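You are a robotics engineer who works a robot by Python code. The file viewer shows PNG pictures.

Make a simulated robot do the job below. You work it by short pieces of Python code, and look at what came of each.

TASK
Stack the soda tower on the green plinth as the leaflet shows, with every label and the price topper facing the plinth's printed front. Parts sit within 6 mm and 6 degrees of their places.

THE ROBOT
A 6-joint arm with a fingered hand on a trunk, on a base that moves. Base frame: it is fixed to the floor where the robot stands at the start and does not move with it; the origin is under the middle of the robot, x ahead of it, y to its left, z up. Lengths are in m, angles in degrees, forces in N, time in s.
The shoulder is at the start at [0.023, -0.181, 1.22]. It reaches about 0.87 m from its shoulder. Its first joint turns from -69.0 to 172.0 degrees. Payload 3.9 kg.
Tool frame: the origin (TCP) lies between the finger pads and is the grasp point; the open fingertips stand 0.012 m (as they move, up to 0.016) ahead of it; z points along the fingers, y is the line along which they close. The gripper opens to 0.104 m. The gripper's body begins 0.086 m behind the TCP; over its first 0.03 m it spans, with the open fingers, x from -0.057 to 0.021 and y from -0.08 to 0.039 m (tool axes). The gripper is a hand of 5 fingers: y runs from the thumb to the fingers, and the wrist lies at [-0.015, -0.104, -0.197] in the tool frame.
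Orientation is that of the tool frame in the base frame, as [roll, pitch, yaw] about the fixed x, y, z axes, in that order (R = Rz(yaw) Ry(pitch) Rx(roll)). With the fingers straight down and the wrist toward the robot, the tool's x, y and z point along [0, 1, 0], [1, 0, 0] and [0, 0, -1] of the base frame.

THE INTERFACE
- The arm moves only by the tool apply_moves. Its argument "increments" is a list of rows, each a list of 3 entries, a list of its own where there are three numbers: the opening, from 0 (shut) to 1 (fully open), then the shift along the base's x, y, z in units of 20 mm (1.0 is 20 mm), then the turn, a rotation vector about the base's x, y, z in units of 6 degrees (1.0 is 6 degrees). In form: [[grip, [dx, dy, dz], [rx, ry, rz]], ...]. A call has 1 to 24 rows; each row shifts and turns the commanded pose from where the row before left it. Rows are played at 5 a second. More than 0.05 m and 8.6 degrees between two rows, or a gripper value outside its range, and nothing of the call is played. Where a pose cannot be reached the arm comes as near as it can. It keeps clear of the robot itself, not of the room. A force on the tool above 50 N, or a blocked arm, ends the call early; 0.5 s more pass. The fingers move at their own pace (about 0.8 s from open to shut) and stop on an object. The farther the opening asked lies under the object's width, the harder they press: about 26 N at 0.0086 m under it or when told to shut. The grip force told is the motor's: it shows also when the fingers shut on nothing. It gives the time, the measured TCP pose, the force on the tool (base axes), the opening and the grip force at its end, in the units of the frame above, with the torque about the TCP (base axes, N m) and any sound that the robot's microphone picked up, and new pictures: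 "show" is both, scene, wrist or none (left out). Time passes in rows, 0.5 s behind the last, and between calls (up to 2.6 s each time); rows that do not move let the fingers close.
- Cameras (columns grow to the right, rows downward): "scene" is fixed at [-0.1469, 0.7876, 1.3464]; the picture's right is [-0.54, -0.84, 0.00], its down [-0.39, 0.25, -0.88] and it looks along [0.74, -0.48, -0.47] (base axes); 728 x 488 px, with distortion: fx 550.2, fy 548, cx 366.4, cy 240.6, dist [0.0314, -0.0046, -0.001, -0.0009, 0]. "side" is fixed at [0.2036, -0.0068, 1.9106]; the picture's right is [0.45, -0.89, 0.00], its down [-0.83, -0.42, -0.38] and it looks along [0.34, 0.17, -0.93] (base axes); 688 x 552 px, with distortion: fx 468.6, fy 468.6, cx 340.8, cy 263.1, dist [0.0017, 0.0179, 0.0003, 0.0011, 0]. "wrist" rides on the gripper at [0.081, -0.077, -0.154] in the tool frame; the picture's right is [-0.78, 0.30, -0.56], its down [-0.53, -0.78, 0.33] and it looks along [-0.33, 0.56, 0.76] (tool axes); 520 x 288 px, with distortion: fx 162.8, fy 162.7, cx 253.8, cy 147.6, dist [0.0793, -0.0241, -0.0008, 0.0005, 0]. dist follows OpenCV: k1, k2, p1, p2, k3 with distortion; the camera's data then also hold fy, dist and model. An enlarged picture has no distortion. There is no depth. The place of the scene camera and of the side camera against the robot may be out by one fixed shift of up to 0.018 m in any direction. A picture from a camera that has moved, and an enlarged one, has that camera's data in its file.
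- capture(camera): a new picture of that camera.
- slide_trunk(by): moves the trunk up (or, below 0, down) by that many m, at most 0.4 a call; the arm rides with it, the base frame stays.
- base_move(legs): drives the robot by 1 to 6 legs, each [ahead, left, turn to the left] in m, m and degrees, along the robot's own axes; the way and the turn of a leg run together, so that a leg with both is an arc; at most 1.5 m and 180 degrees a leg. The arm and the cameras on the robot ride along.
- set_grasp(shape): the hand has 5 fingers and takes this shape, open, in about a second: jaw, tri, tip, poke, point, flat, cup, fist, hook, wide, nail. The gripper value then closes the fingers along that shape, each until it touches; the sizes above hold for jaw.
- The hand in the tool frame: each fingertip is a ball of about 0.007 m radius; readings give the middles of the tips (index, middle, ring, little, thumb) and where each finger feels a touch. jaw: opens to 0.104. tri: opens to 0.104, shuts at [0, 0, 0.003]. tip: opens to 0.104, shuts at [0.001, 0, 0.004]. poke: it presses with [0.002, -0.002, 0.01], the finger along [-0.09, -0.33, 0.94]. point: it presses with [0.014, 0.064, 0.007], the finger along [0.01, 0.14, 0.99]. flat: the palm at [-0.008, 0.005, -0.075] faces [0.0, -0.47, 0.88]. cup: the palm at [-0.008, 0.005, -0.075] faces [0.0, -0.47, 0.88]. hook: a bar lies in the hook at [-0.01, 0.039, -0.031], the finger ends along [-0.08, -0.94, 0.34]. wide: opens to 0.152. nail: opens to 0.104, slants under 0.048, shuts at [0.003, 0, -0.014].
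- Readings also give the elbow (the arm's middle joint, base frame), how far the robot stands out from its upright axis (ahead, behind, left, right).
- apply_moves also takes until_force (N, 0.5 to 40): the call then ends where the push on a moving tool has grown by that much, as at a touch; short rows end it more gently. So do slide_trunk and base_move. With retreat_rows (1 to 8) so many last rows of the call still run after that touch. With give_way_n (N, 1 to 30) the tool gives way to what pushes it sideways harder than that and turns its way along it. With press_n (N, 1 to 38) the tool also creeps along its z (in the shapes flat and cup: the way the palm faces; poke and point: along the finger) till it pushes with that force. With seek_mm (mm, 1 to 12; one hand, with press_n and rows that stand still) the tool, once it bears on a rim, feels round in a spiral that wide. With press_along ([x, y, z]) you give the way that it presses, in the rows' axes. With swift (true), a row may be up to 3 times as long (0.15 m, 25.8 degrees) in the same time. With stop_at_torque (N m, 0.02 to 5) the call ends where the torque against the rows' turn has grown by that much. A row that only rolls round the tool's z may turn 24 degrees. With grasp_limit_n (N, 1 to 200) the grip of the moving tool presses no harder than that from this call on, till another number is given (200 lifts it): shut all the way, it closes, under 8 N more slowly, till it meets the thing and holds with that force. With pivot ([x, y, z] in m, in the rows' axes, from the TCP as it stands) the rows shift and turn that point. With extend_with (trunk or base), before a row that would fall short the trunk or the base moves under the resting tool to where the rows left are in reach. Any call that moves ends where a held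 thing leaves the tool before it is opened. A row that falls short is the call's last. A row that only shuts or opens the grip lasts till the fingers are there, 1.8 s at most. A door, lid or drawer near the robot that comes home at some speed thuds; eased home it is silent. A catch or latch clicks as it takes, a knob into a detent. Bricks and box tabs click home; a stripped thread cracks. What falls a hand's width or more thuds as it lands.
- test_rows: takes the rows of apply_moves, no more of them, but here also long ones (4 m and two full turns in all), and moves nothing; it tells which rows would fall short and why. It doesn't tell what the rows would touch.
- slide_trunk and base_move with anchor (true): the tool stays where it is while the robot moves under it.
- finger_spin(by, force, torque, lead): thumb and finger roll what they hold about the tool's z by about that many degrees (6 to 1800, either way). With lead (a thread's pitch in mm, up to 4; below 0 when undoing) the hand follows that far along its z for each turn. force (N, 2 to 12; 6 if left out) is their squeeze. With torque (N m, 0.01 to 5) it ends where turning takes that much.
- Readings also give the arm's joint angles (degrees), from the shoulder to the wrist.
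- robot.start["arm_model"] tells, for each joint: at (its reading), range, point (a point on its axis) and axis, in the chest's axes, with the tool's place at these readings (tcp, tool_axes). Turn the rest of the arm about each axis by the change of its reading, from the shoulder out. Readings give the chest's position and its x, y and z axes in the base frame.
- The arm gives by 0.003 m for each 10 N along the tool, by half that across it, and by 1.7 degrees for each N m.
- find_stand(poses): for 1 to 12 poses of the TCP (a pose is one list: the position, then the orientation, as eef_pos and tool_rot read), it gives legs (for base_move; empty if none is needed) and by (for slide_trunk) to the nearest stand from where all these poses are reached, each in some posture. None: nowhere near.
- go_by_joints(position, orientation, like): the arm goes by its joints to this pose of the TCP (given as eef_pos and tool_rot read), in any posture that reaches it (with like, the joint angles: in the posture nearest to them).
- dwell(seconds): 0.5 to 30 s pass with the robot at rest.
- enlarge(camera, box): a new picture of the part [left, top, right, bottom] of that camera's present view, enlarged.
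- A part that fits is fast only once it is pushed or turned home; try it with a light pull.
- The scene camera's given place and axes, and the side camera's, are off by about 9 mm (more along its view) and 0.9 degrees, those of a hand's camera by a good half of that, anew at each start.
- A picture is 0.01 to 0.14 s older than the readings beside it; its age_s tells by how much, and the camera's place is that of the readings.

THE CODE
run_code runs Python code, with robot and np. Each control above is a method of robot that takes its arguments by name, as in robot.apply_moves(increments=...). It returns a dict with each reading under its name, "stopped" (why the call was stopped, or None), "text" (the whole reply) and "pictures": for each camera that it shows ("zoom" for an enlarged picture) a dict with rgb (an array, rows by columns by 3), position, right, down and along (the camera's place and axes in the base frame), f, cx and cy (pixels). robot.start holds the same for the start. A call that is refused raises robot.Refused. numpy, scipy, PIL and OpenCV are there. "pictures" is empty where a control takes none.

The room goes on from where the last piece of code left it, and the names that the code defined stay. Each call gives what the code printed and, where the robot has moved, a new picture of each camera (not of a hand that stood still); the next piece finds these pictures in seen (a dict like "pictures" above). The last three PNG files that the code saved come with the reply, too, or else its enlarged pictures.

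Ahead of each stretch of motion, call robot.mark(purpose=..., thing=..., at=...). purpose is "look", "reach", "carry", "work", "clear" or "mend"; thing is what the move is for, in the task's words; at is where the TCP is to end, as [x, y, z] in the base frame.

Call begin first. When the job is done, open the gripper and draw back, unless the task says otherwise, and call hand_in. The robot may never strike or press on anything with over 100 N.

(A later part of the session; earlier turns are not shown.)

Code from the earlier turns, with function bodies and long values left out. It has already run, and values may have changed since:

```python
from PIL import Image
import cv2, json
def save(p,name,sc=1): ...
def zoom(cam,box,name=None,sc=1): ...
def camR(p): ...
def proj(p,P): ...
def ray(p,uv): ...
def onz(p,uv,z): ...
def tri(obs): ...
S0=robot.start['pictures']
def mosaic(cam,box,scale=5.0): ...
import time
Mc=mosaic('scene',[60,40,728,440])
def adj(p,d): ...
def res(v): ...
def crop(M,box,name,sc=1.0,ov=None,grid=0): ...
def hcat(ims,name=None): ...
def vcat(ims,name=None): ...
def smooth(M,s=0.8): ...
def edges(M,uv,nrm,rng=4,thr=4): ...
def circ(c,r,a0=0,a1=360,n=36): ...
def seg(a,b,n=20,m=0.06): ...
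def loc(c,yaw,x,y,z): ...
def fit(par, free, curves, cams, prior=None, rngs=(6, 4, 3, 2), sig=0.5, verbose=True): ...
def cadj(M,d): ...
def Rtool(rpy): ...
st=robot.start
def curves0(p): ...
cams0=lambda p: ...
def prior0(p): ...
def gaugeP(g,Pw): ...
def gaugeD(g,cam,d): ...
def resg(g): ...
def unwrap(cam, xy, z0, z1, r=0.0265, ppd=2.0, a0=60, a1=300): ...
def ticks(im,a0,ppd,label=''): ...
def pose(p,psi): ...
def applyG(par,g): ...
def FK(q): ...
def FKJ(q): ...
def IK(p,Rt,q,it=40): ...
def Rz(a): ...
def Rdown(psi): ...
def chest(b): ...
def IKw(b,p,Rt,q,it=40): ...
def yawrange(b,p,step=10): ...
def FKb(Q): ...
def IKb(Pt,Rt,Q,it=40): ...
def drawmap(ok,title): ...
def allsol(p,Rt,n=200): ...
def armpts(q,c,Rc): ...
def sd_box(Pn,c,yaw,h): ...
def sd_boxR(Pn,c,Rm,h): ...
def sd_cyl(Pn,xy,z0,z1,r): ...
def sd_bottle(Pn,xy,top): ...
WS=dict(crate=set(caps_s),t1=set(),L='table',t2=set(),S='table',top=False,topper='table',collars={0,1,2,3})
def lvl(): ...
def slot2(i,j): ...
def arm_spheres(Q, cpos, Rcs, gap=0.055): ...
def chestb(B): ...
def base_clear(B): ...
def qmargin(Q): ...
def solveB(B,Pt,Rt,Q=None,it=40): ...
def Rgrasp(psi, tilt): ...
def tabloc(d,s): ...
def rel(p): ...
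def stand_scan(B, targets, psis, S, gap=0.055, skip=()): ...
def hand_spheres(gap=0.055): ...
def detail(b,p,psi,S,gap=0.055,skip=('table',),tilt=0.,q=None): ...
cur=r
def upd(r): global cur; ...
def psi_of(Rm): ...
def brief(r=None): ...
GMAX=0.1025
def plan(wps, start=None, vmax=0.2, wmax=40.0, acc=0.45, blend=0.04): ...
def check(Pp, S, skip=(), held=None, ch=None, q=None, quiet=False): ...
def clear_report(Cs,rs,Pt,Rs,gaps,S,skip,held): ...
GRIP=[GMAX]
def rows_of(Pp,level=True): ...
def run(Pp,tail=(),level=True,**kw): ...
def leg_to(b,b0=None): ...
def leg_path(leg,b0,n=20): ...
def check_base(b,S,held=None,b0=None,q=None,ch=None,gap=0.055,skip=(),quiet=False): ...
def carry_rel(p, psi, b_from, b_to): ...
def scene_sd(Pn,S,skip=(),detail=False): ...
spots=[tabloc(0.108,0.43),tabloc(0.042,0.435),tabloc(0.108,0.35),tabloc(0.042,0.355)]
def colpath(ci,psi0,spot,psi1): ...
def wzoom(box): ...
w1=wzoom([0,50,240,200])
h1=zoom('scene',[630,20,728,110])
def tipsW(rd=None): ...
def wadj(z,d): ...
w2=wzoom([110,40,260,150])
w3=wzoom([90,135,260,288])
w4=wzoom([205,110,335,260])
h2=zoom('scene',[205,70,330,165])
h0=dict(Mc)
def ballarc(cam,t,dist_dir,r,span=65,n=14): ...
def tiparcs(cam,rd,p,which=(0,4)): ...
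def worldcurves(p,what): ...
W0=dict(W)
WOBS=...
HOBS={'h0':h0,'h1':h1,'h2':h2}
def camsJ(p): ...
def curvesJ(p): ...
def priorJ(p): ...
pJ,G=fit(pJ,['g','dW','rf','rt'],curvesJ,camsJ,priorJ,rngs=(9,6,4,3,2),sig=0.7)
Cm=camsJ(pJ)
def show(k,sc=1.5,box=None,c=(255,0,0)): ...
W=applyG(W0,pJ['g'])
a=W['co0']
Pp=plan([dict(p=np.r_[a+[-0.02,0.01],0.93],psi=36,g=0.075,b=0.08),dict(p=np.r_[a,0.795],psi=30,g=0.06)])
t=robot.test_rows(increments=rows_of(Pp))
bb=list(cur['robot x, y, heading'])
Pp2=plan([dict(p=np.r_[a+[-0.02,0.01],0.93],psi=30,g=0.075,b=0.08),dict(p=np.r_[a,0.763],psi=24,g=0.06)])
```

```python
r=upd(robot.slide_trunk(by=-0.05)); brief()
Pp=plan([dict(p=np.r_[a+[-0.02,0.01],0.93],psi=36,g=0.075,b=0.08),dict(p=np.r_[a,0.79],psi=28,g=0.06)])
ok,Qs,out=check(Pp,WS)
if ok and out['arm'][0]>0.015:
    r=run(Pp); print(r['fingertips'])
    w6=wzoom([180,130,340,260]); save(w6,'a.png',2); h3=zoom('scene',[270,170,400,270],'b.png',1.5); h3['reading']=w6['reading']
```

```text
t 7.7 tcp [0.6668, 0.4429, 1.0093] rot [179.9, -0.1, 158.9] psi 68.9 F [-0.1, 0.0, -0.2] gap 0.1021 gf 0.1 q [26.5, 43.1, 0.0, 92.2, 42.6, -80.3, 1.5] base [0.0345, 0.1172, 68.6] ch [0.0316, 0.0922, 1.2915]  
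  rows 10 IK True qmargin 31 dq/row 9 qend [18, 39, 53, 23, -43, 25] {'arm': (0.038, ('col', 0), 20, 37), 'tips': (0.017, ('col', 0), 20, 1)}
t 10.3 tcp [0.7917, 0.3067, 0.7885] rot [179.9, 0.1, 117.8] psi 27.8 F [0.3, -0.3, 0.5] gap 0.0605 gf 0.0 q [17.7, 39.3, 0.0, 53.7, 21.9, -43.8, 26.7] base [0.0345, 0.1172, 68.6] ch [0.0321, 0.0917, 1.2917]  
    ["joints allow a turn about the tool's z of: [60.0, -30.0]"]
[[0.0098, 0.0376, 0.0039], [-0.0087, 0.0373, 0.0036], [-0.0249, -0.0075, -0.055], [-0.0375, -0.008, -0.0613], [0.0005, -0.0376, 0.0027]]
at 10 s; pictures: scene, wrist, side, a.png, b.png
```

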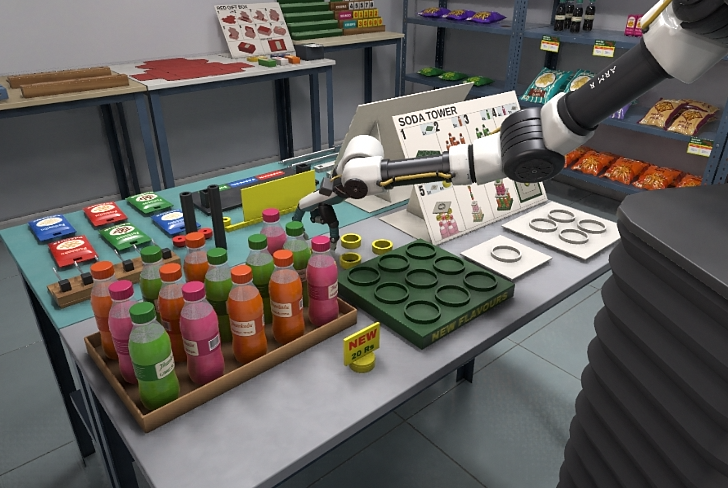

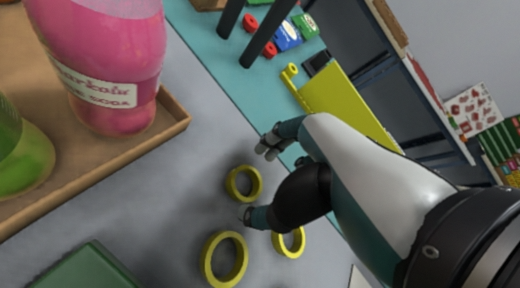

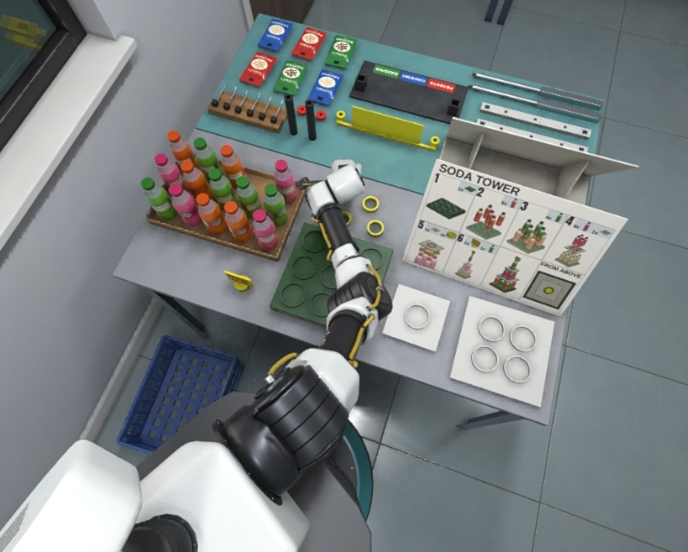

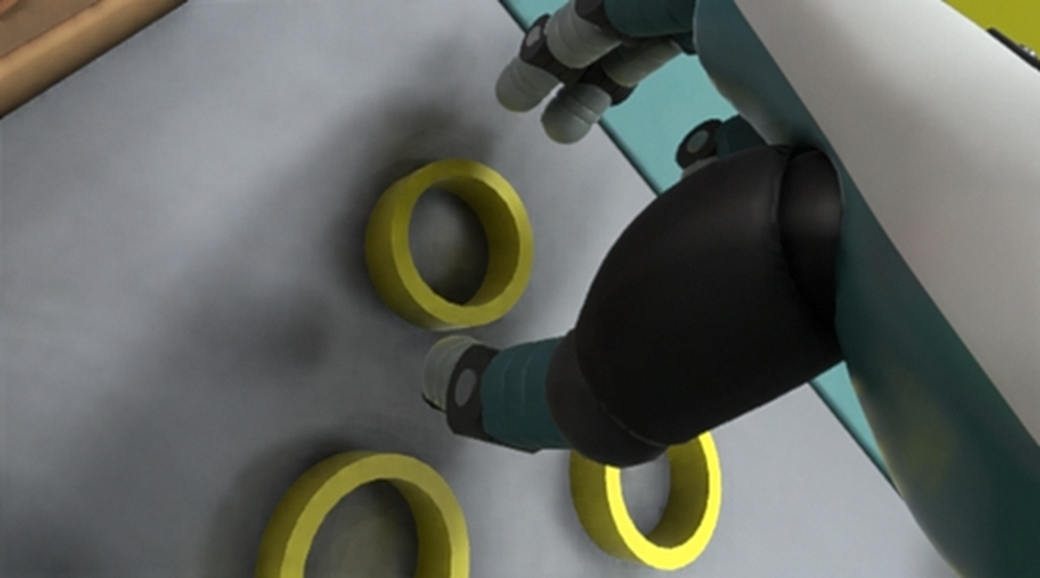

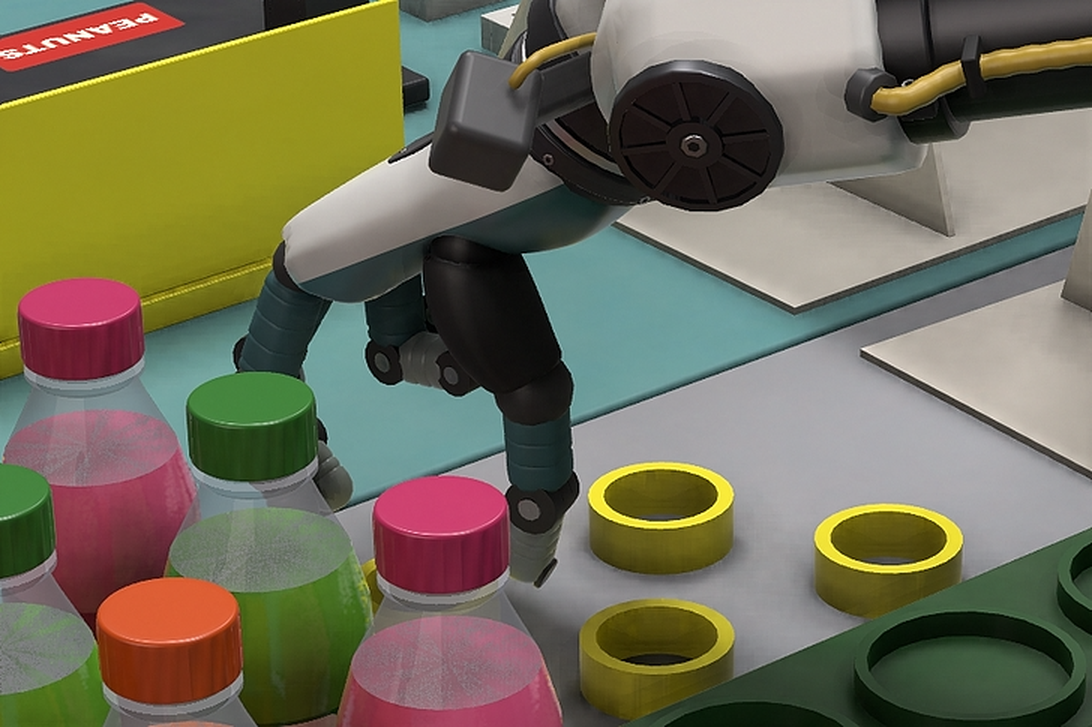

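```python
w7=wzoom([170,200,330,288]); w8=wzoom([20,200,180,288])
WOBS.update({'w6':(w6,['co0'],(0,1)),'w7':(w7,['co2'],()),'w8':(w8,['pl23'],())})
def camsF(p):
    d={k:wadj(v[0],p['dW']) for k,v in WOBS.items()}
    d.update({k:cadj(v,p['dC']) for k,v in HOBS.items()}); d.update(cams0(p)); return d
def curvesF(p):
    Cm=camsF(p); C=curves0(p)
    for k,(z,what,tp) in WOBS.items():
        for Pn,T_ in worldcurves(p,what): C.append((k,Pn,T_))
        for a_ in tiparcs(Cm[k],z['reading'],p,tp): C.append((k,*a_))
    for k,z in HOBS.items():
        for a_ in tiparcs(Cm[k],z['reading'],p): C.append((k,*a_))
    return C
def priorF(p): return np.r_[p['dS'][:3]/0.009,p['dS'][3:]/0.009,p['dC'][:3]/0.009,p['dC'][3:]/0.009,p['dW'][:3]/0.004,p['dW'][3:]/0.006,(p['rf']-0.007)/0.0005,(p['rt']-0.0078)/0.0005]
Cm=camsF(W); G0={}
for ck,Pn,T_ in curvesF(W): G0.setdefault(ck,[]).append(Pn)
G={k:(np.vstack(v),) for k,v in G0.items()}
hcat([show('w6'),show('w7')],'a.png')
t0=time.time()
W1,G=fit(W,[k for k in W if k!='zt'],curvesF,camsF,priorF,rngs=(5,3,2),sig=0.6); print(time.time()-t0)
for k in W1: print(k,np.round(W1[k],4),np.round(np.array(W1[k])-W[k],4))
Cm=camsF(W1); vcat([hcat([show('w6'),show('w7')]),hcat([show('w8'),show('w3',c=(255,255,255))])],'b.png');
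```

```text
rng 5 n 2921 rms 0.836
rng 3 n 2913 rms 0.724
rng 2 n 2905 rms 0.629
91.67451095581055
dS [ 0.0005 -0.0025 -0.0056  0.0059  0.0062  0.0022] [-0.0022 -0.0015 -0.      0.0012 -0.0022  0.0003]
dC [ 0.0074 -0.0095 -0.0142 -0.0059 -0.0044  0.0073] [-0.0021  0.0004 -0.0006  0.0002 -0.0023  0.0005]
zt 0.755 0.0
pc [0.5594 0.2065] [0.0005 0.0001]
pyaw 0.1408 0.0001
pa 0.1239 0.0001
pz 0.7795 0.0
ps 0.078 0.0001
pro 0.0321 0.0
pri 0.0283 0.0
prh 0.0081 -0.0
Lc [ 0.5887 -0.2471] [ 0.0005 -0.0001]
Lyaw 0.152 0.0003
La 0.1077 0.0
tz 0.7613 0.0001
Ls 0.039 0.0
tro 0.0317 -0.0001
tri 0.0286 -0.0001
trh 0.0081 -0.0
Sc [ 0.5667 -0.0266] [ 0.0005 -0.0001]
Syaw 0.1251 0.0002
Sa 0.0686 0.0
cz 0.7656 0.0004
cro 0.0225 -0.0001
cri 0.0176 -0.0001
capz 0.9153 0.0003
capr 0.015 -0.0
co0 [0.7926 0.3053] [0.0007 0.0003]
co1 [0.8043 0.216 ] [0.0007 0.0002]
co2 [0.7285 0.2632] [0.0006 0.0004]
co3 [0.743  0.1723] [0.0007 0.0001]
kf1 [0.5293 0.7018] [0.0002 0.0008]
kf2 [0.5455 0.6293] [0.0002 0.0006]
kf3 [0.5533 0.5556] [0.0003 0.0004]
kf4 [0.5652 0.4824] [0.0002 0.0003]
kf5 [0.5774 0.4094] [0.0003 0.0002]
km1 [0.6023 0.7138] [0.0003 0.0008]
km2 [0.6148 0.6422] [0.0003 0.0006]
km3 [0.6264 0.5676] [0.0003 0.0005]
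km4 [0.6383 0.4944] [0.0003 0.0004]
km5 [0.6502 0.4214] [0.0003 0.0003]
kb1 [0.6754 0.7258] [0.0004 0.0009]
kb2 [0.6874 0.6526] [0.0004 0.0007]
kb3 [0.6994 0.5795] [0.0004 0.0005]
kb5 [0.7234 0.4332] [0.0004 0.0003]
dW [-0.0032  0.003   0.0021  0.0039 -0.0038  0.0067] [ 0.0004  0.0001 -0.0009  0.0015  0.0013 -0.0008]
rf 0.0068 -0.0005
rt 0.0071 -0.0005
at 10 s; pictures: a.png, b.png
```

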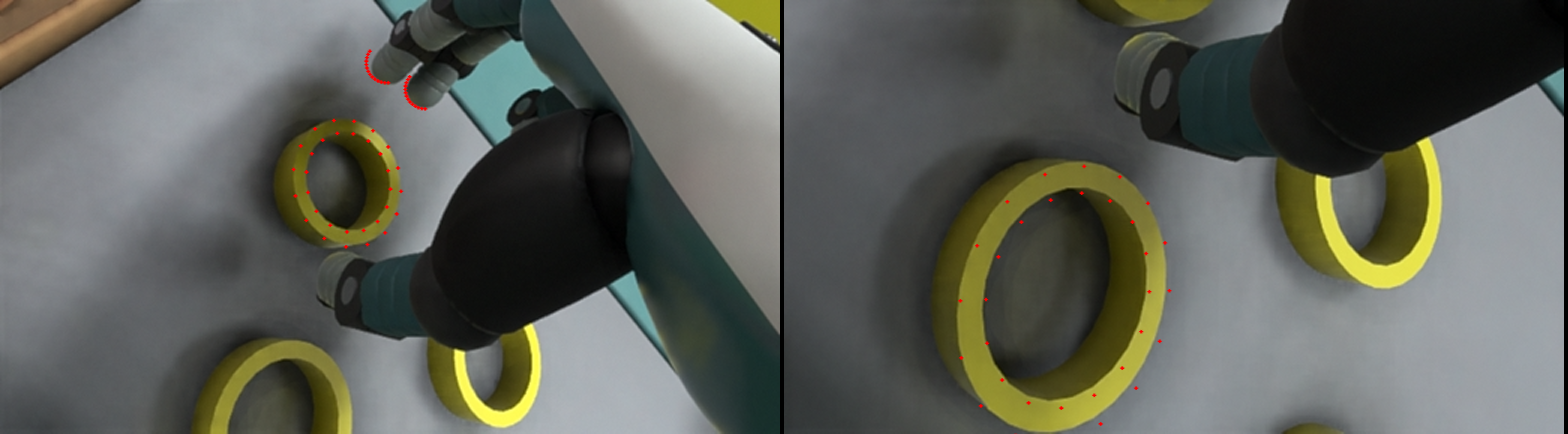

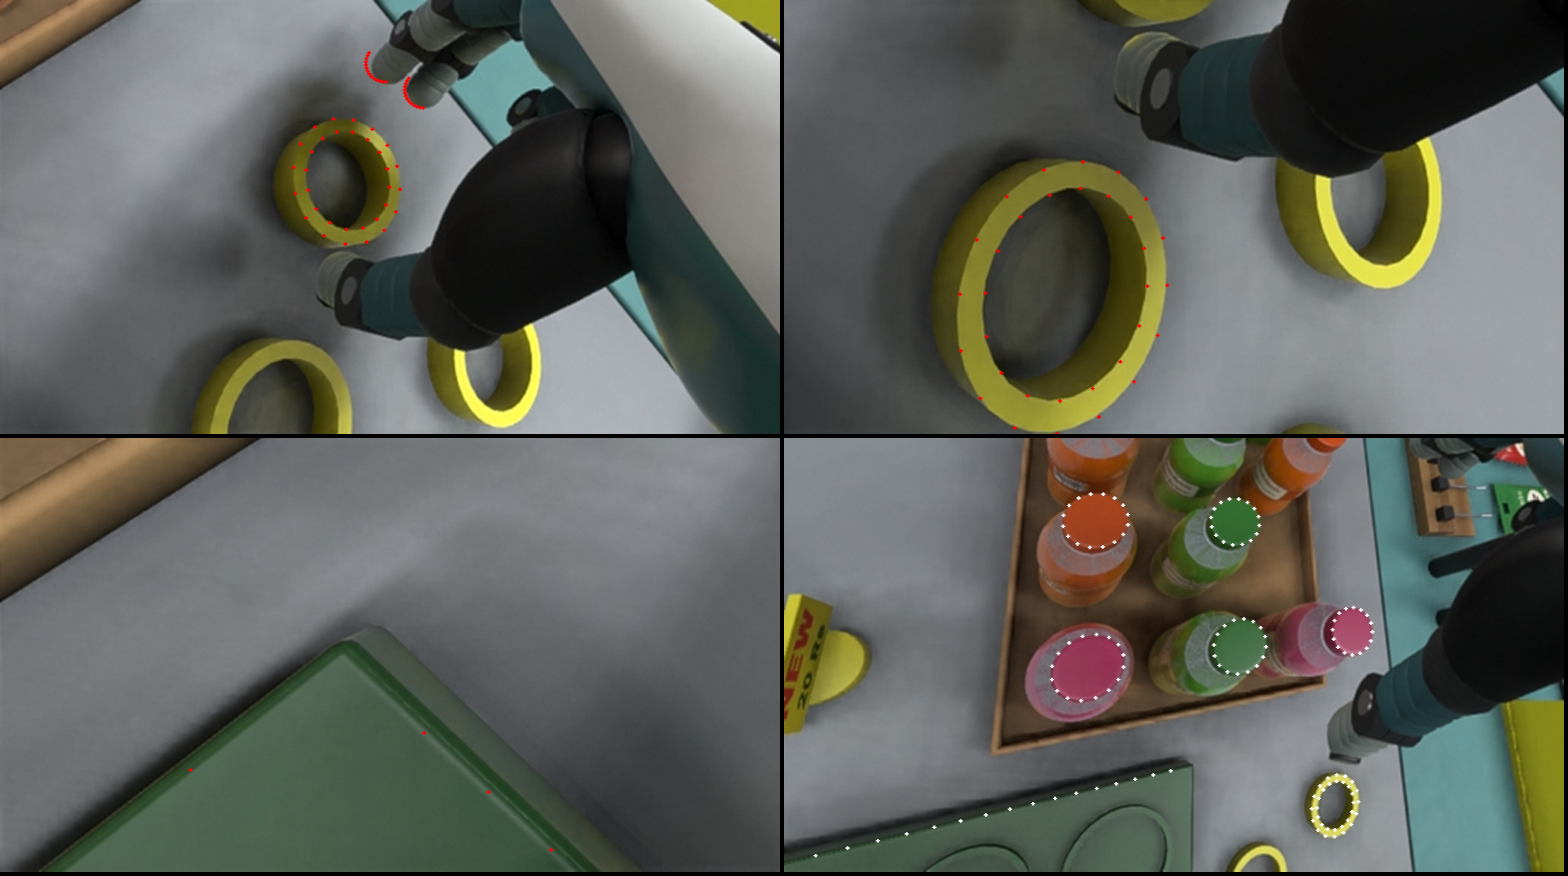

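```python
W=W1; WS['colpos']={i:W['co%d'%i] for i in range(4)}
Pp=plan([dict(p=np.r_[W['co0'],0.7645],psi=28,v=0.06)])
r=run(Pp,tail=[0.038,0.038]); print(r['fingertips'])
w=wzoom([200,120,320,240]); save(w,'a.png',1.5)
```

```text
t 13.5 tcp [0.7908, 0.3035, 0.7663] rot [179.9, 0.1, 118.2] psi 28.2 F [0.6, -1.0, -1.1] gap 0.0399 gf 3.7 q [19.6, 37.5, 0.0, 48.1, 21.6, -39.7, 24.1] base [0.0345, 0.1172, 68.6] ch [0.0303, 0.0926, 1.2913]  
    ['mean force: [-0.15, 0.12, 0.07]', 'touch: [[0.0059, 0.0219, 0.0034], -, -, -, [-0.0004, -0.0214, 0.0031]]', "joints allow a turn about the tool's z of: [50.0, -20.0]"]
[[0.0084, 0.0273, 0.0047], [-0.0084, 0.0275, 0.0049], [-0.0256, -0.0061, -0.0572], [-0.0373, -0.0082, -0.0643], [0.0007, -0.0278, 0.0027]]
at 14 s; pictures: scene, wrist, side, a.png
```

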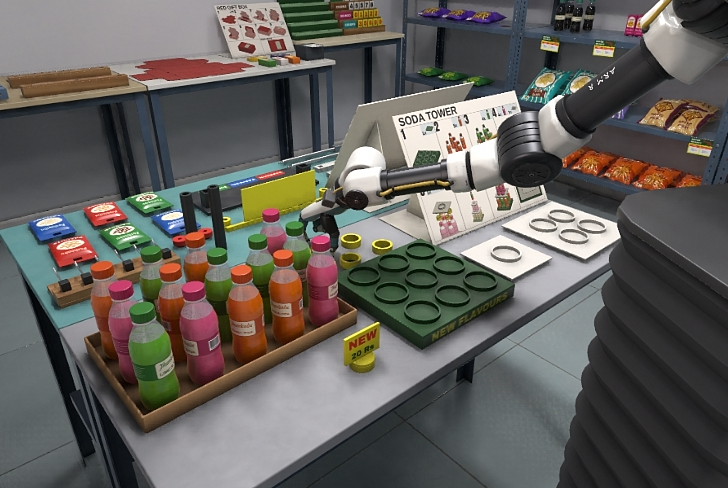

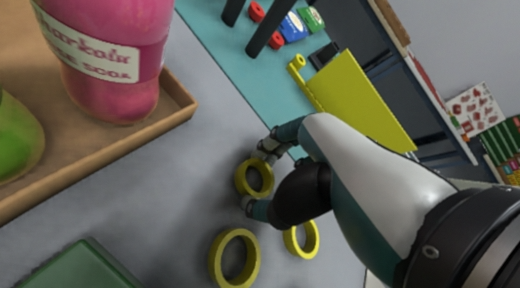

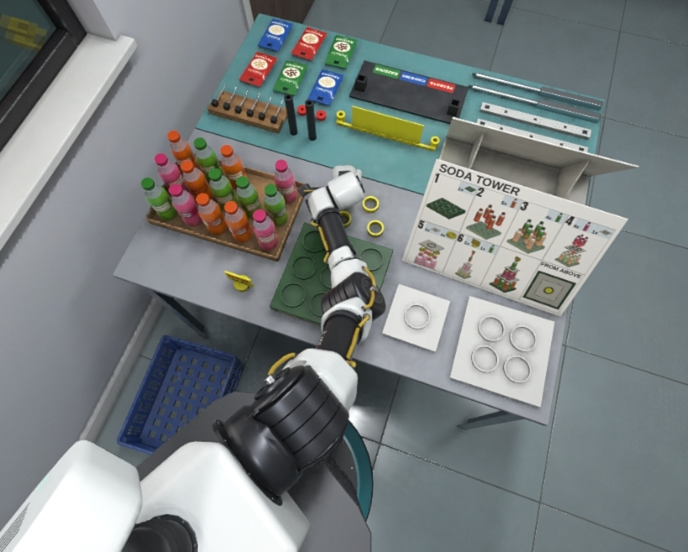

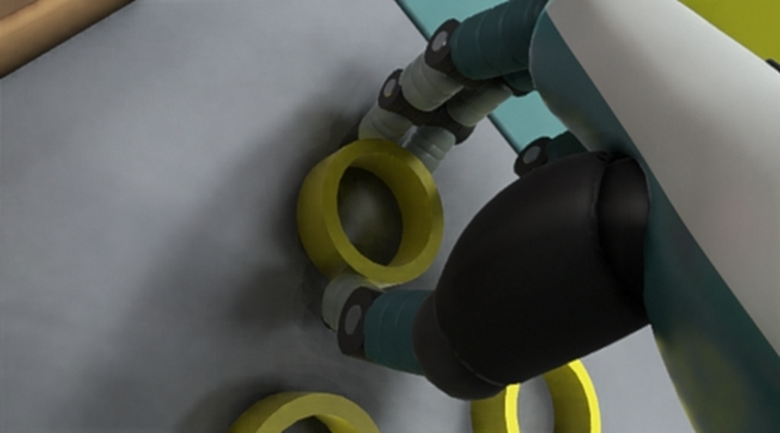

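```python
def colpath(a,psi0,spot,psi1,zend):
    return [dict(p=np.r_[a,0.815],psi=psi0,b=0.03),dict(p=[0.56,0.305,0.85],psi=psi0+(psi1-psi0)*0.6,b=0.08),dict(p=[0.455,0.42,0.868],psi=psi1,b=0.06),dict(p=np.r_[spot,0.84],psi=psi1,b=0.03),dict(p=np.r_[spot,0.785],psi=psi1,b=0.005),dict(p=np.r_[spot,zend],psi=psi1,v=0.05)]
GRIP[0]=0.033
Pp=plan(colpath(np.array(cur['eef_pos'][:2]),28,spots[0],58,0.7665))
ok,Qs,out=check(Pp,WS,skip=[('col',0),'table'],held=[(0,0,0,0.023)])
if ok and out['arm'][0]>0.01:
    robot.mark(purpose='carry',thing='yellow collar',at=[*map(float,spots[0]),0.7665])
    Pp=np.vstack([Pp[:1],Pp]); r=run(Pp); print('target',Pp[-1])
    WS['colpos'][0]=spots[0]
```

```text
rows 21 IK True qmargin 17 dq/row 14 qend [29, -5, 54, -16, -48, 19] {'arm': (0.011, 'f5', 18, 36), 'tips': (0.018, ('col', 2), 0, 2), 'held': (0.023, 'topper', 26, 0)}
t 18.6 tcp [0.4393, 0.6106, 0.768] rot [-179.8, 0.1, 147.8] psi 57.8 F [-0.4, -0.1, 0.5] gap 0.0367 gf 11.1 q [29.2, -5.5, 0.0, 55.2, -16.3, -48.5, 19.0] base [0.0345, 0.1172, 68.6] ch [0.0286, 0.0938, 1.2914]  
    ['touch: [[0.0064, 0.0214, 0.0034], [-0.0082, 0.021, 0.0047], -, -, [-0.0017, -0.0211, 0.0021]]', "joints allow a turn about the tool's z of: [60.0, -60.0]"]
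target [ 0.4397  0.6092  0.7665 58.      0.033 ]
at 19 s; pictures: scene, wrist, side
```

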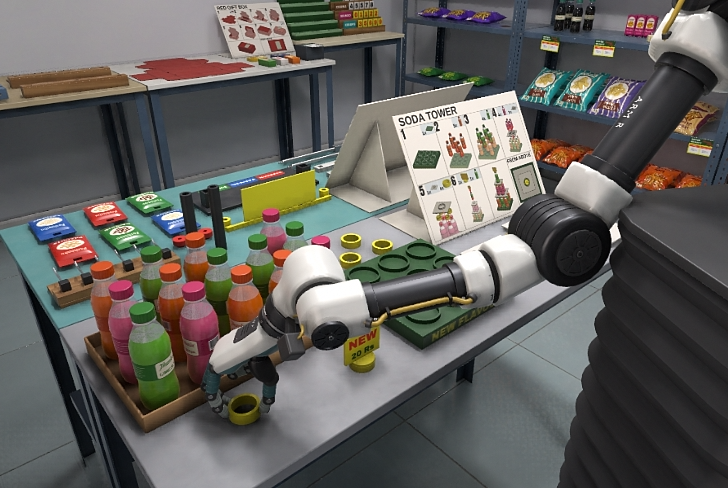

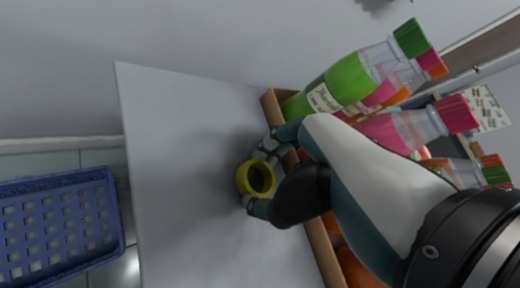

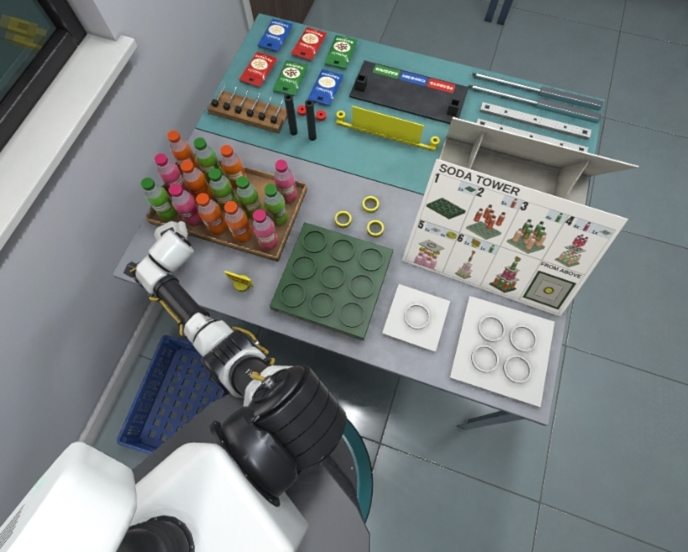

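```python
def rd_now(): return {k:cur[k] for k in ('eef_pos','tool_rot','robot x, y, heading','fingertips')}
def czoom(P3,half=0.06,cam='scene'):
    base=adj(S0[cam],W['dC' if cam=='scene' else 'dS']); uv=proj(base,P3)[0]; d=(np.array(P3)-base['position'])@base['along']; h=half*base['f']/d
    Wd,Hd=(728,488) if cam=='scene' else (688,552); hh=max(h,Hd/12); hw=max(h,hh*Wd/Hd)
    l=np.clip(uv[0]-hw,0,Wd-2*hw); t=np.clip(uv[1]-hh,0,Hd-2*hh)
    z=dict(zoom(cam,[int(l),int(t),int(l+2*hw),int(t+2*hh)])); z['reading']=rd_now(); q=cadj(z,W['dC' if cam=='scene' else 'dS']); return q
h4=czoom(np.array(cur['eef_pos'])+[0,0,0.01])
ov=np.vstack([a_[0] for a_ in tiparcs(h4,rd_now(),W,(0,1,4))]+[circ(np.r_[cur['eef_pos'][:2],0.766],0.0225,n=24)[0]])
crop(h4,[0,0,999,999],'a.png',2,[(proj(h4,ov),(255,0,0))]); print(h4['f'])
```

```text
3100.2
at 19 s; pictures: a.png
```

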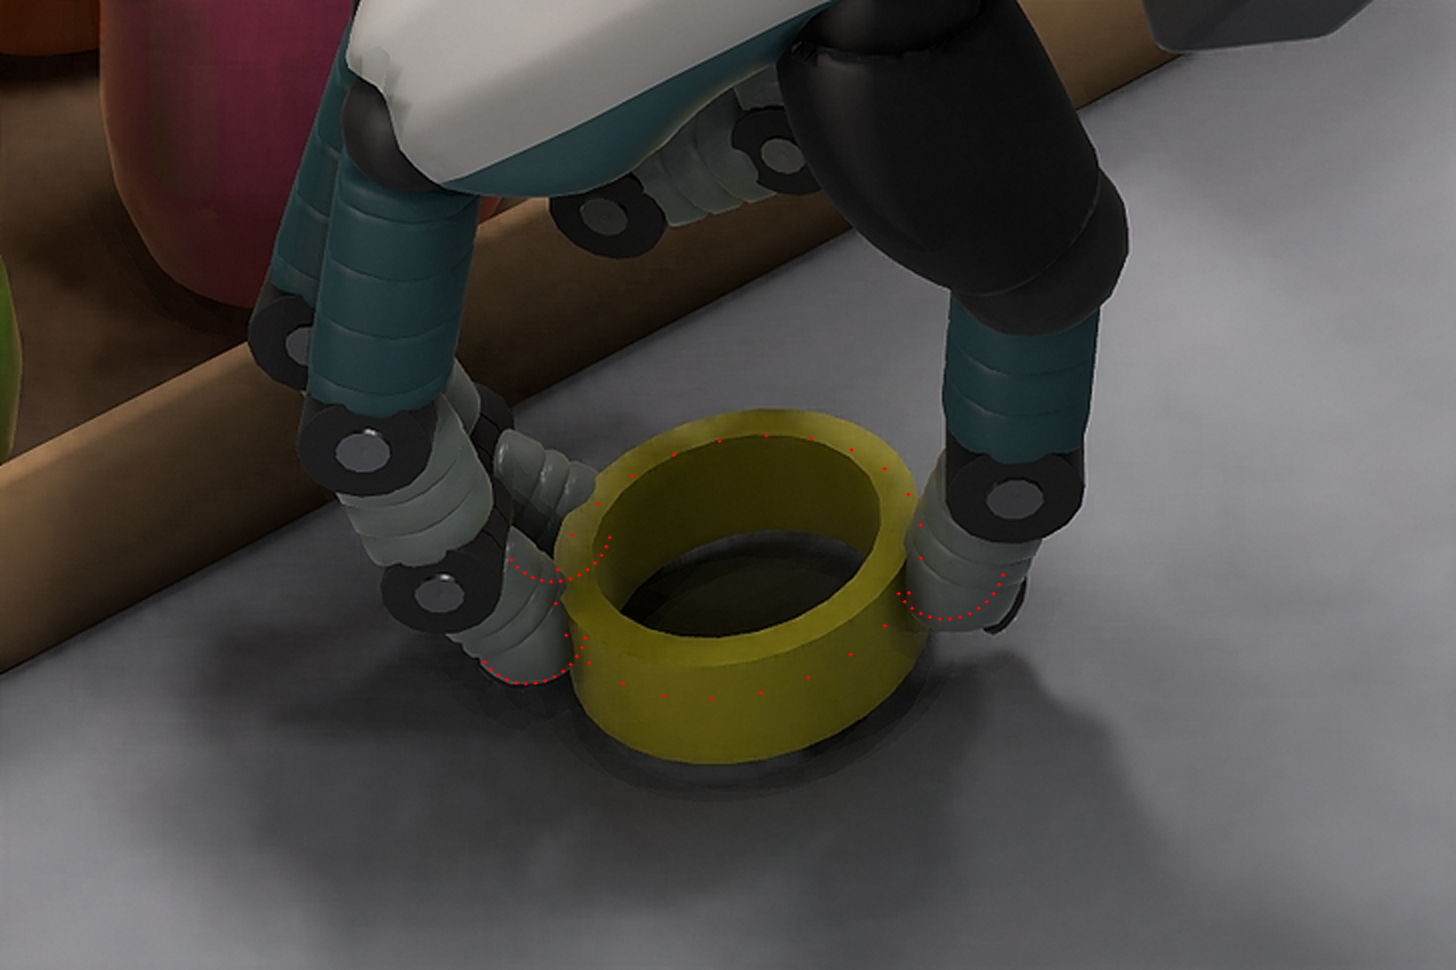

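```python
def here(dz=0): return np.array(cur['eef_pos'])+[0,0,dz]
def psi_now(): return psi_of(Rtool(cur['tool_rot']))
def backpath(a,psi0,psi1,zend):
    h=here()
    return [dict(p=[h[0],h[1],0.84],psi=psi1,b=0.03),dict(p=[0.45,0.42,0.865],psi=psi1,b=0.06),dict(p=[0.555,0.295,0.85],psi=psi0+(psi1-psi0)*0.6,b=0.08),dict(p=np.r_[a,0.825],psi=psi0,b=0.03),dict(p=np.r_[a,0.785],psi=psi0,b=0.005),dict(p=np.r_[a,zend],psi=psi0,v=0.05)]
robot.mark(purpose='clear',thing='yellow collar',at=here(-0.0035).tolist())
r=upd(robot.apply_moves(increments=[[0.033/GMAX,[0,0,-0.175],[0,0,0]],[0.058/GMAX,[0,0,0],[0,0,0]]])); GRIP[0]=0.058; brief()
Pp=plan(backpath(W['co1'],12,58,0.764))
ok,Qs,out=check(Pp,WS,skip=[('col',0),('col',1),'table'])
if ok and out['arm'][0]>0.008:
    robot.mark(purpose='reach',thing='yellow collar',at=[*map(float,W['co1']),0.764])
    r=run(Pp,tail=[0.034]); print('target',Pp[-1])
    w=wzoom([200,120,320,240]); save(w,'a.png',1.5)
```

```text
t 20.3 tcp [0.4387, 0.6099, 0.7644] rot [-179.8, 0.0, 147.8] psi 57.8 F [-1.1, -0.5, 0.2] gap 0.0588 gf 0.0 q [29.2, -5.4, 0.0, 54.6, -16.3, -47.9, 19.2] base [0.0345, 0.1172, 68.6] ch [0.0285, 0.0938, 1.2914]  
    ["joints allow a turn about the tool's z of: [50.0, -60.0]"]
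  rows 23 IK True qmargin 17 dq/row 11 qend [9, 43, 52, 18, -40, 47] {'arm': (0.011, 'f5', 20, 40), 'tips': (0.012, ('col', 3), 45, 2)}
t 26.7 tcp [0.805, 0.2164, 0.7623] rot [-180.0, -0.2, 102.0] psi 12.0 F [0.2, -0.5, 0.7] gap 0.0354 gf 4.3 q [7.1, 43.1, 0.0, 54.3, 17.4, -41.4, 48.5] base [0.0345, 0.1172, 68.6] ch [0.0321, 0.0911, 1.2916]  
    ['touch: [[0.0081, 0.0218, 0.0039], [-0.0055, 0.0215, 0.0038], -, -, [0.0008, -0.0188, 0.0036]]', "joints allow a turn about the tool's z of: [50.0, -30.0]"]
target [ 0.8043  0.216   0.764  12.      0.058 ]
at 27 s; pictures: scene, wrist, side, a.png
```

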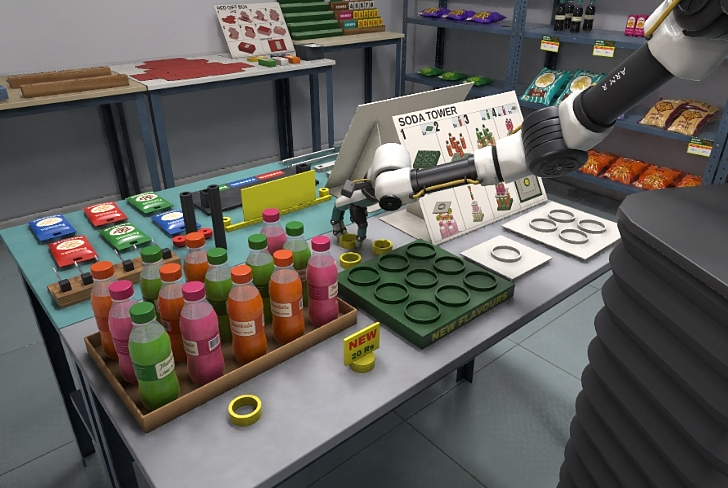

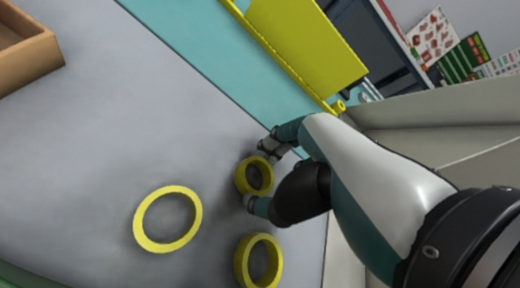

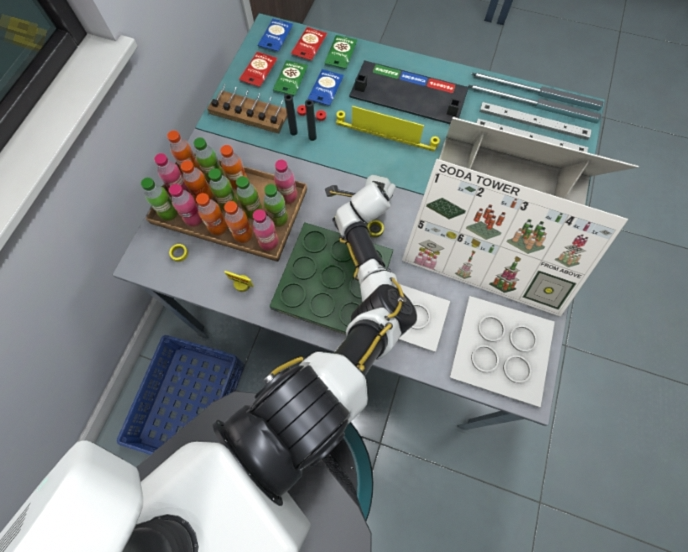

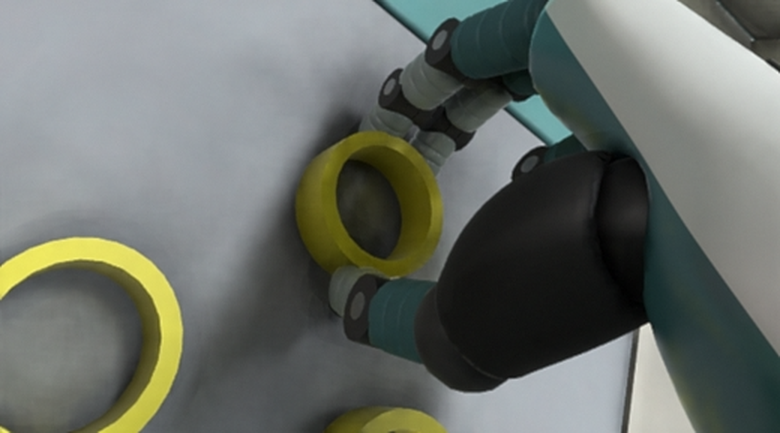

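```python
def colpath(a,psi0,spot,psi1,zend):
    return [dict(p=np.r_[a,0.815],psi=psi0,b=0.03),dict(p=[0.55,0.29,0.85],psi=psi0+(psi1-psi0)*0.6,b=0.08),dict(p=[0.445,0.42,0.868],psi=psi1,b=0.06),dict(p=np.r_[spot,0.84],psi=psi1,b=0.03),dict(p=np.r_[spot,0.785],psi=psi1,b=0.005),dict(p=np.r_[spot,zend],psi=psi1,v=0.05)]
GRIP[0]=0.033
Pp=plan(colpath(here()[:2],12,spots[1],62,0.7625))
ok,Qs,out=check(Pp,WS,skip=[('col',1),'table'],held=[(0,0,0,0.023)])
if ok and out['arm'][0]>0.008:
    robot.mark(purpose='carry',thing='yellow collar',at=[*map(float,spots[1]),0.763])
    r=run(Pp); print('target',Pp[-1]); WS['colpos'][1]=spots[1]
    h4=czoom(here(0.01)); save(h4,'a.png',1.2)
```

```text
rows 23 IK True qmargin 10 dq/row 12 qend [24, -12, 61, -21, -49, 16] {'arm': (0.018, ('col', 0), 46, 40), 'tips': (0.018, ('col', 0), 45, 1), 'held': (0.02, ('col', 0), 46, 0)}
t 30.6 tcp [0.4006, 0.538, 0.8532] rot [179.9, 0.0, 152.1] psi 62.1 F [0.0, 0.6, 0.3] gap 0.0355 gf 7.5 q [14.7, -9.2, 0.0, 94.1, -13.3, -71.1, 6.0] base [0.0345, 0.1172, 68.6] ch [0.0295, 0.0933, 1.2914]  
    ['touch: [[0.008, 0.0221, 0.0041], [-0.0068, 0.0206, 0.0037], -, -, [0.001, -0.0189, 0.0027]]', "out of reach, approached as far as the arm can: row 17 (row 17: the arm would meet the robot's body; short by 0.016 m and 0.0 degrees)", "joints allow a turn about the tool's z of: [0.0, -140.0]"]
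target [ 0.3736  0.605   0.7625 62.      0.033 ]
at 31 s; pictures: scene, wrist, side, a.png
```

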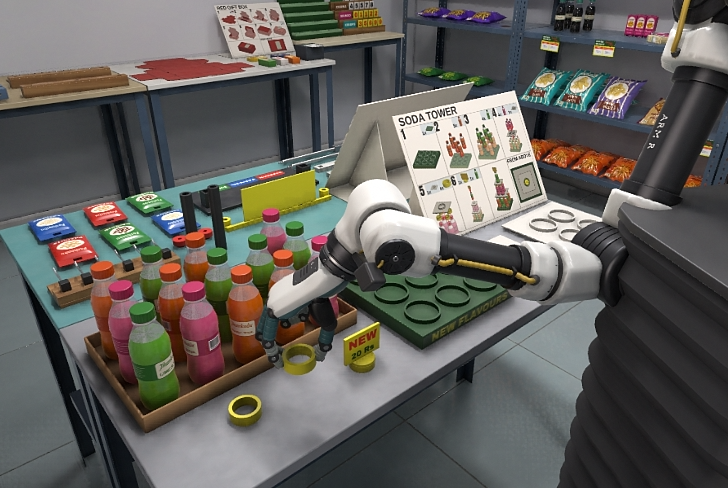

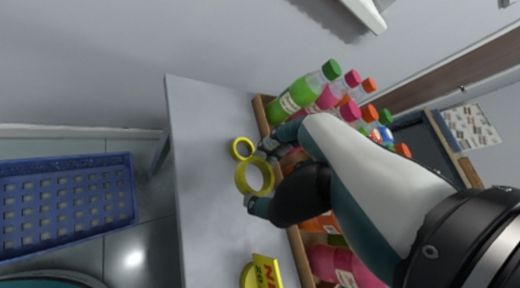

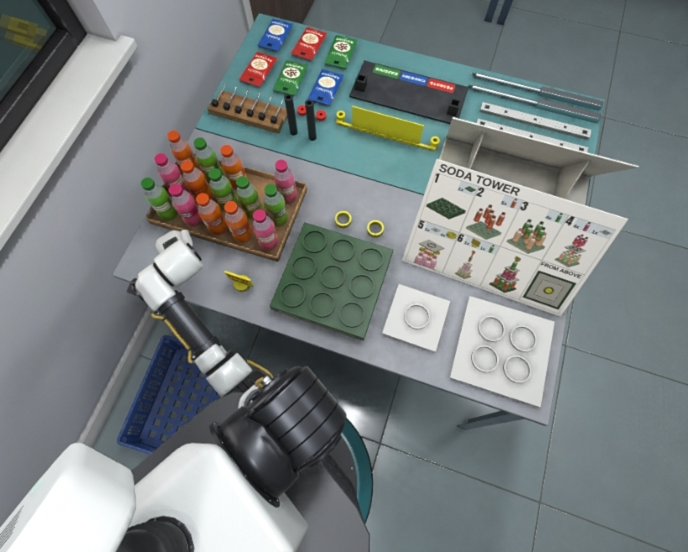

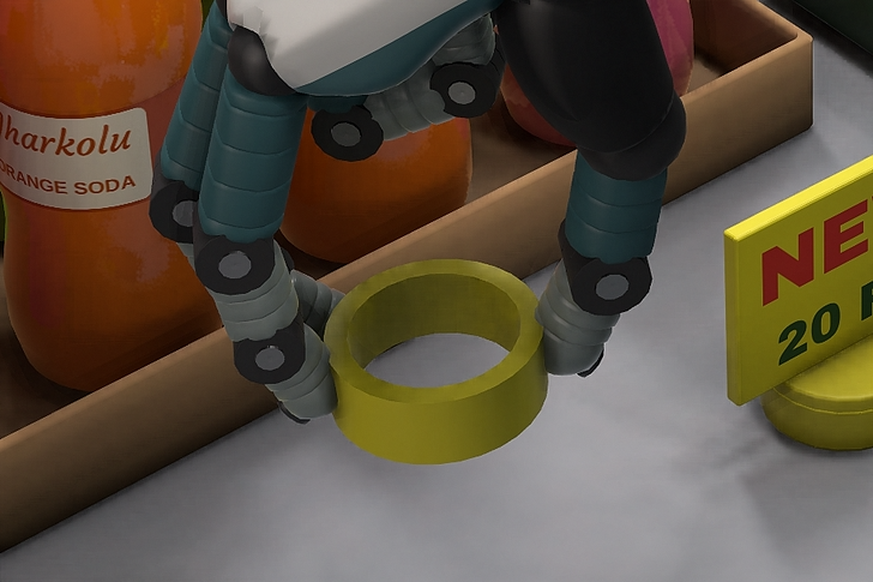

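```python
def tested(Pp,verbose=True):
    rows=rows_of(Pp)
    if len(rows)>24:
        k=int(np.ceil(len(rows)/24)); idx=list(range(0,len(Pp)-1,k))+[len(Pp)-1]; rows=rows_of(Pp[idx])
    t=robot.test_rows(increments=rows)['text'].split('\n')[0]; good=t.startswith('every row')
    if verbose and not good: print('  TEST:',t)
    return good
for sp,ps in [(spots[1],85),(spots[1],95),(spots[1],105),(spots[3],100)]:
    Pp=plan([dict(p=np.r_[(here()[:2]+sp)/2+[0.01,0.005],0.84],psi=ps-10,b=0.03),dict(p=np.r_[sp,0.795],psi=ps,b=0.02),dict(p=np.r_[sp,0.7625],psi=ps,v=0.06)])
    print(sp,ps); check(Pp,WS,skip=[('col',1),'table'],held=[(0,0,0,0.023)]); print(tested(Pp))
A=armpts(cur['joint angles'],np.zeros(3),np.eye(3)); print(A['el'],cur['elbow'])
```

```text
[0.3736 0.605 ] 85
  rows 8 IK True qmargin 14 dq/row 8 qend [25, -7, 65, 4, -53, -17] {'arm': (0.027, ('col', 0), 16, 42), 'tips': (0.027, ('col', 0), 15, 1), 'held': (0.02, ('col', 0), 16, 0)}
True
[0.3736 0.605 ] 95
  rows 9 IK True qmargin 14 dq/row 8 qend [27, -5, 64, 13, -56, -29] {'arm': (0.028, ('col', 0), 18, 42), 'tips': (0.032, ('col', 0), 17, 1), 'held': (0.02, ('col', 0), 18, 0)}
True
[0.3736 0.605 ] 105
  rows 10 IK True qmargin 14 dq/row 9 qend [29, -3, 61, 21, -60, -41] {'arm': (0.029, ('col', 0), 20, 42), 'tips': (0.034, ('col', 0), 19, 2), 'held': (0.02, ('col', 0), 20, 0)}
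True
[0.3847 0.5258] 100
  rows 10 IK True qmargin 14 dq/row 7 qend [14, 1, 83, 21, -65, -35] {'arm': (0.031, 'topper', 20, 30), 'tips': (0.047, ('col', 0), 19, 1), 'held': (0.054, ('col', 0), 20, 0)}
True
[ 0.1507 -0.125  -0.3067] [0.198, 0.1832, 0.9812]
at 31 s; pictures: scene, wrist, side
```

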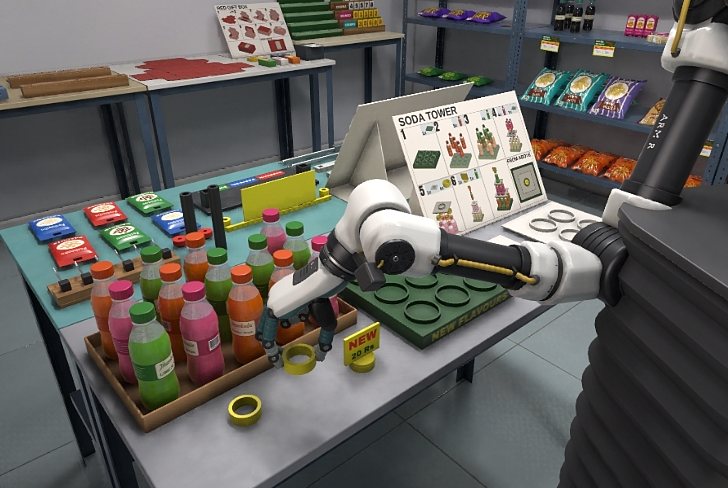

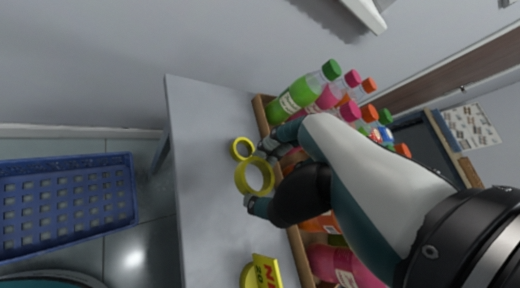

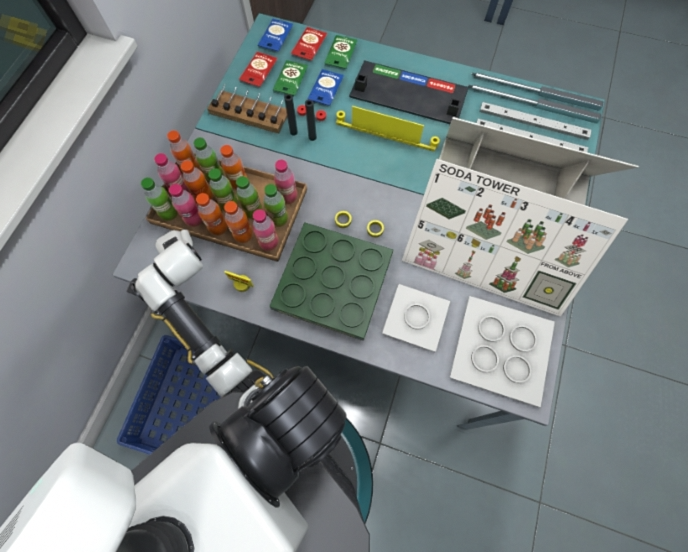

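```python
def cmd_pose():
    t=robot.test_rows(increments=[[GRIP[0]/GMAX,[0,0,0],[0,0,0]]])['text']; T=np.array(json.loads(t.split('(base frame): ')[1].split('\n')[0]))
    return here()+(T-tipsW()).mean(0)
print('cmd-meas',cmd_pose()-here())
def go(wps,S=None,skip=(),held=None,minc=0.008,tail=(),mark=None,pre=None,**kw):
    Pp=plan(wps); ok,Qs,out=check(Pp,S or WS,skip=skip,held=held)
    if not(ok and tested(Pp) and out['arm'][0]>=minc): print('NOT RUN'); return None
    if mark: robot.mark(purpose=mark[0],thing=mark[1],at=[float(x) for x in Pp[-1,:3]])
    r=run(Pp,tail=tail,**kw); print('   target',Pp[-1,:4],'err',(here()-Pp[-1,:3]).round(4)); return r
sp=spots[1];ps=85
r=go([dict(p=np.r_[(here()[:2]+sp)/2+[0.01,0.005],0.84],psi=ps-10,b=0.03),dict(p=np.r_[sp,0.795],psi=ps,b=0.02),dict(p=np.r_[sp,0.7635],psi=ps,v=0.06)],skip=[('col',1),'table'],mark=('carry','yellow collar'))
print('cmd-meas',cmd_pose()-here())
h4=czoom(here(0.01)); save(h4,'a.png',1.2)
```

```text
cmd-meas [-0.0003 -0.0012 -0.0021]
  rows 8 IK True qmargin 14 dq/row 8 qend [25, -7, 65, 4, -53, -17] {'arm': (0.028, ('col', 0), 16, 42), 'tips': (0.027, ('col', 0), 15, 1)}
t 32.7 tcp [0.3737, 0.6051, 0.7621] rot [-179.8, 0.2, 175.0] psi 85.0 F [-0.8, 0.1, 0.6] gap 0.0361 gf 7.4 q [24.7, -7.4, 0.0, 65.3, 2.8, -53.7, -16.4] base [0.0345, 0.1172, 68.6] ch [0.0293, 0.0934, 1.2914]  
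    ['touch: [[0.0079, 0.0223, 0.0038], [-0.0059, 0.02, 0.0042], -, -, [0.0011, -0.0188, 0.0031]]', "joints allow a turn about the tool's z of: [10.0, -50.0]"]
   target [ 0.3736  0.605   0.7635 85.    ] err [ 0.0001  0.0001 -0.0014]
cmd-meas [-0.0008 -0.0013 -0.0012]
at 33 s; pictures: scene, wrist, side, a.png
```

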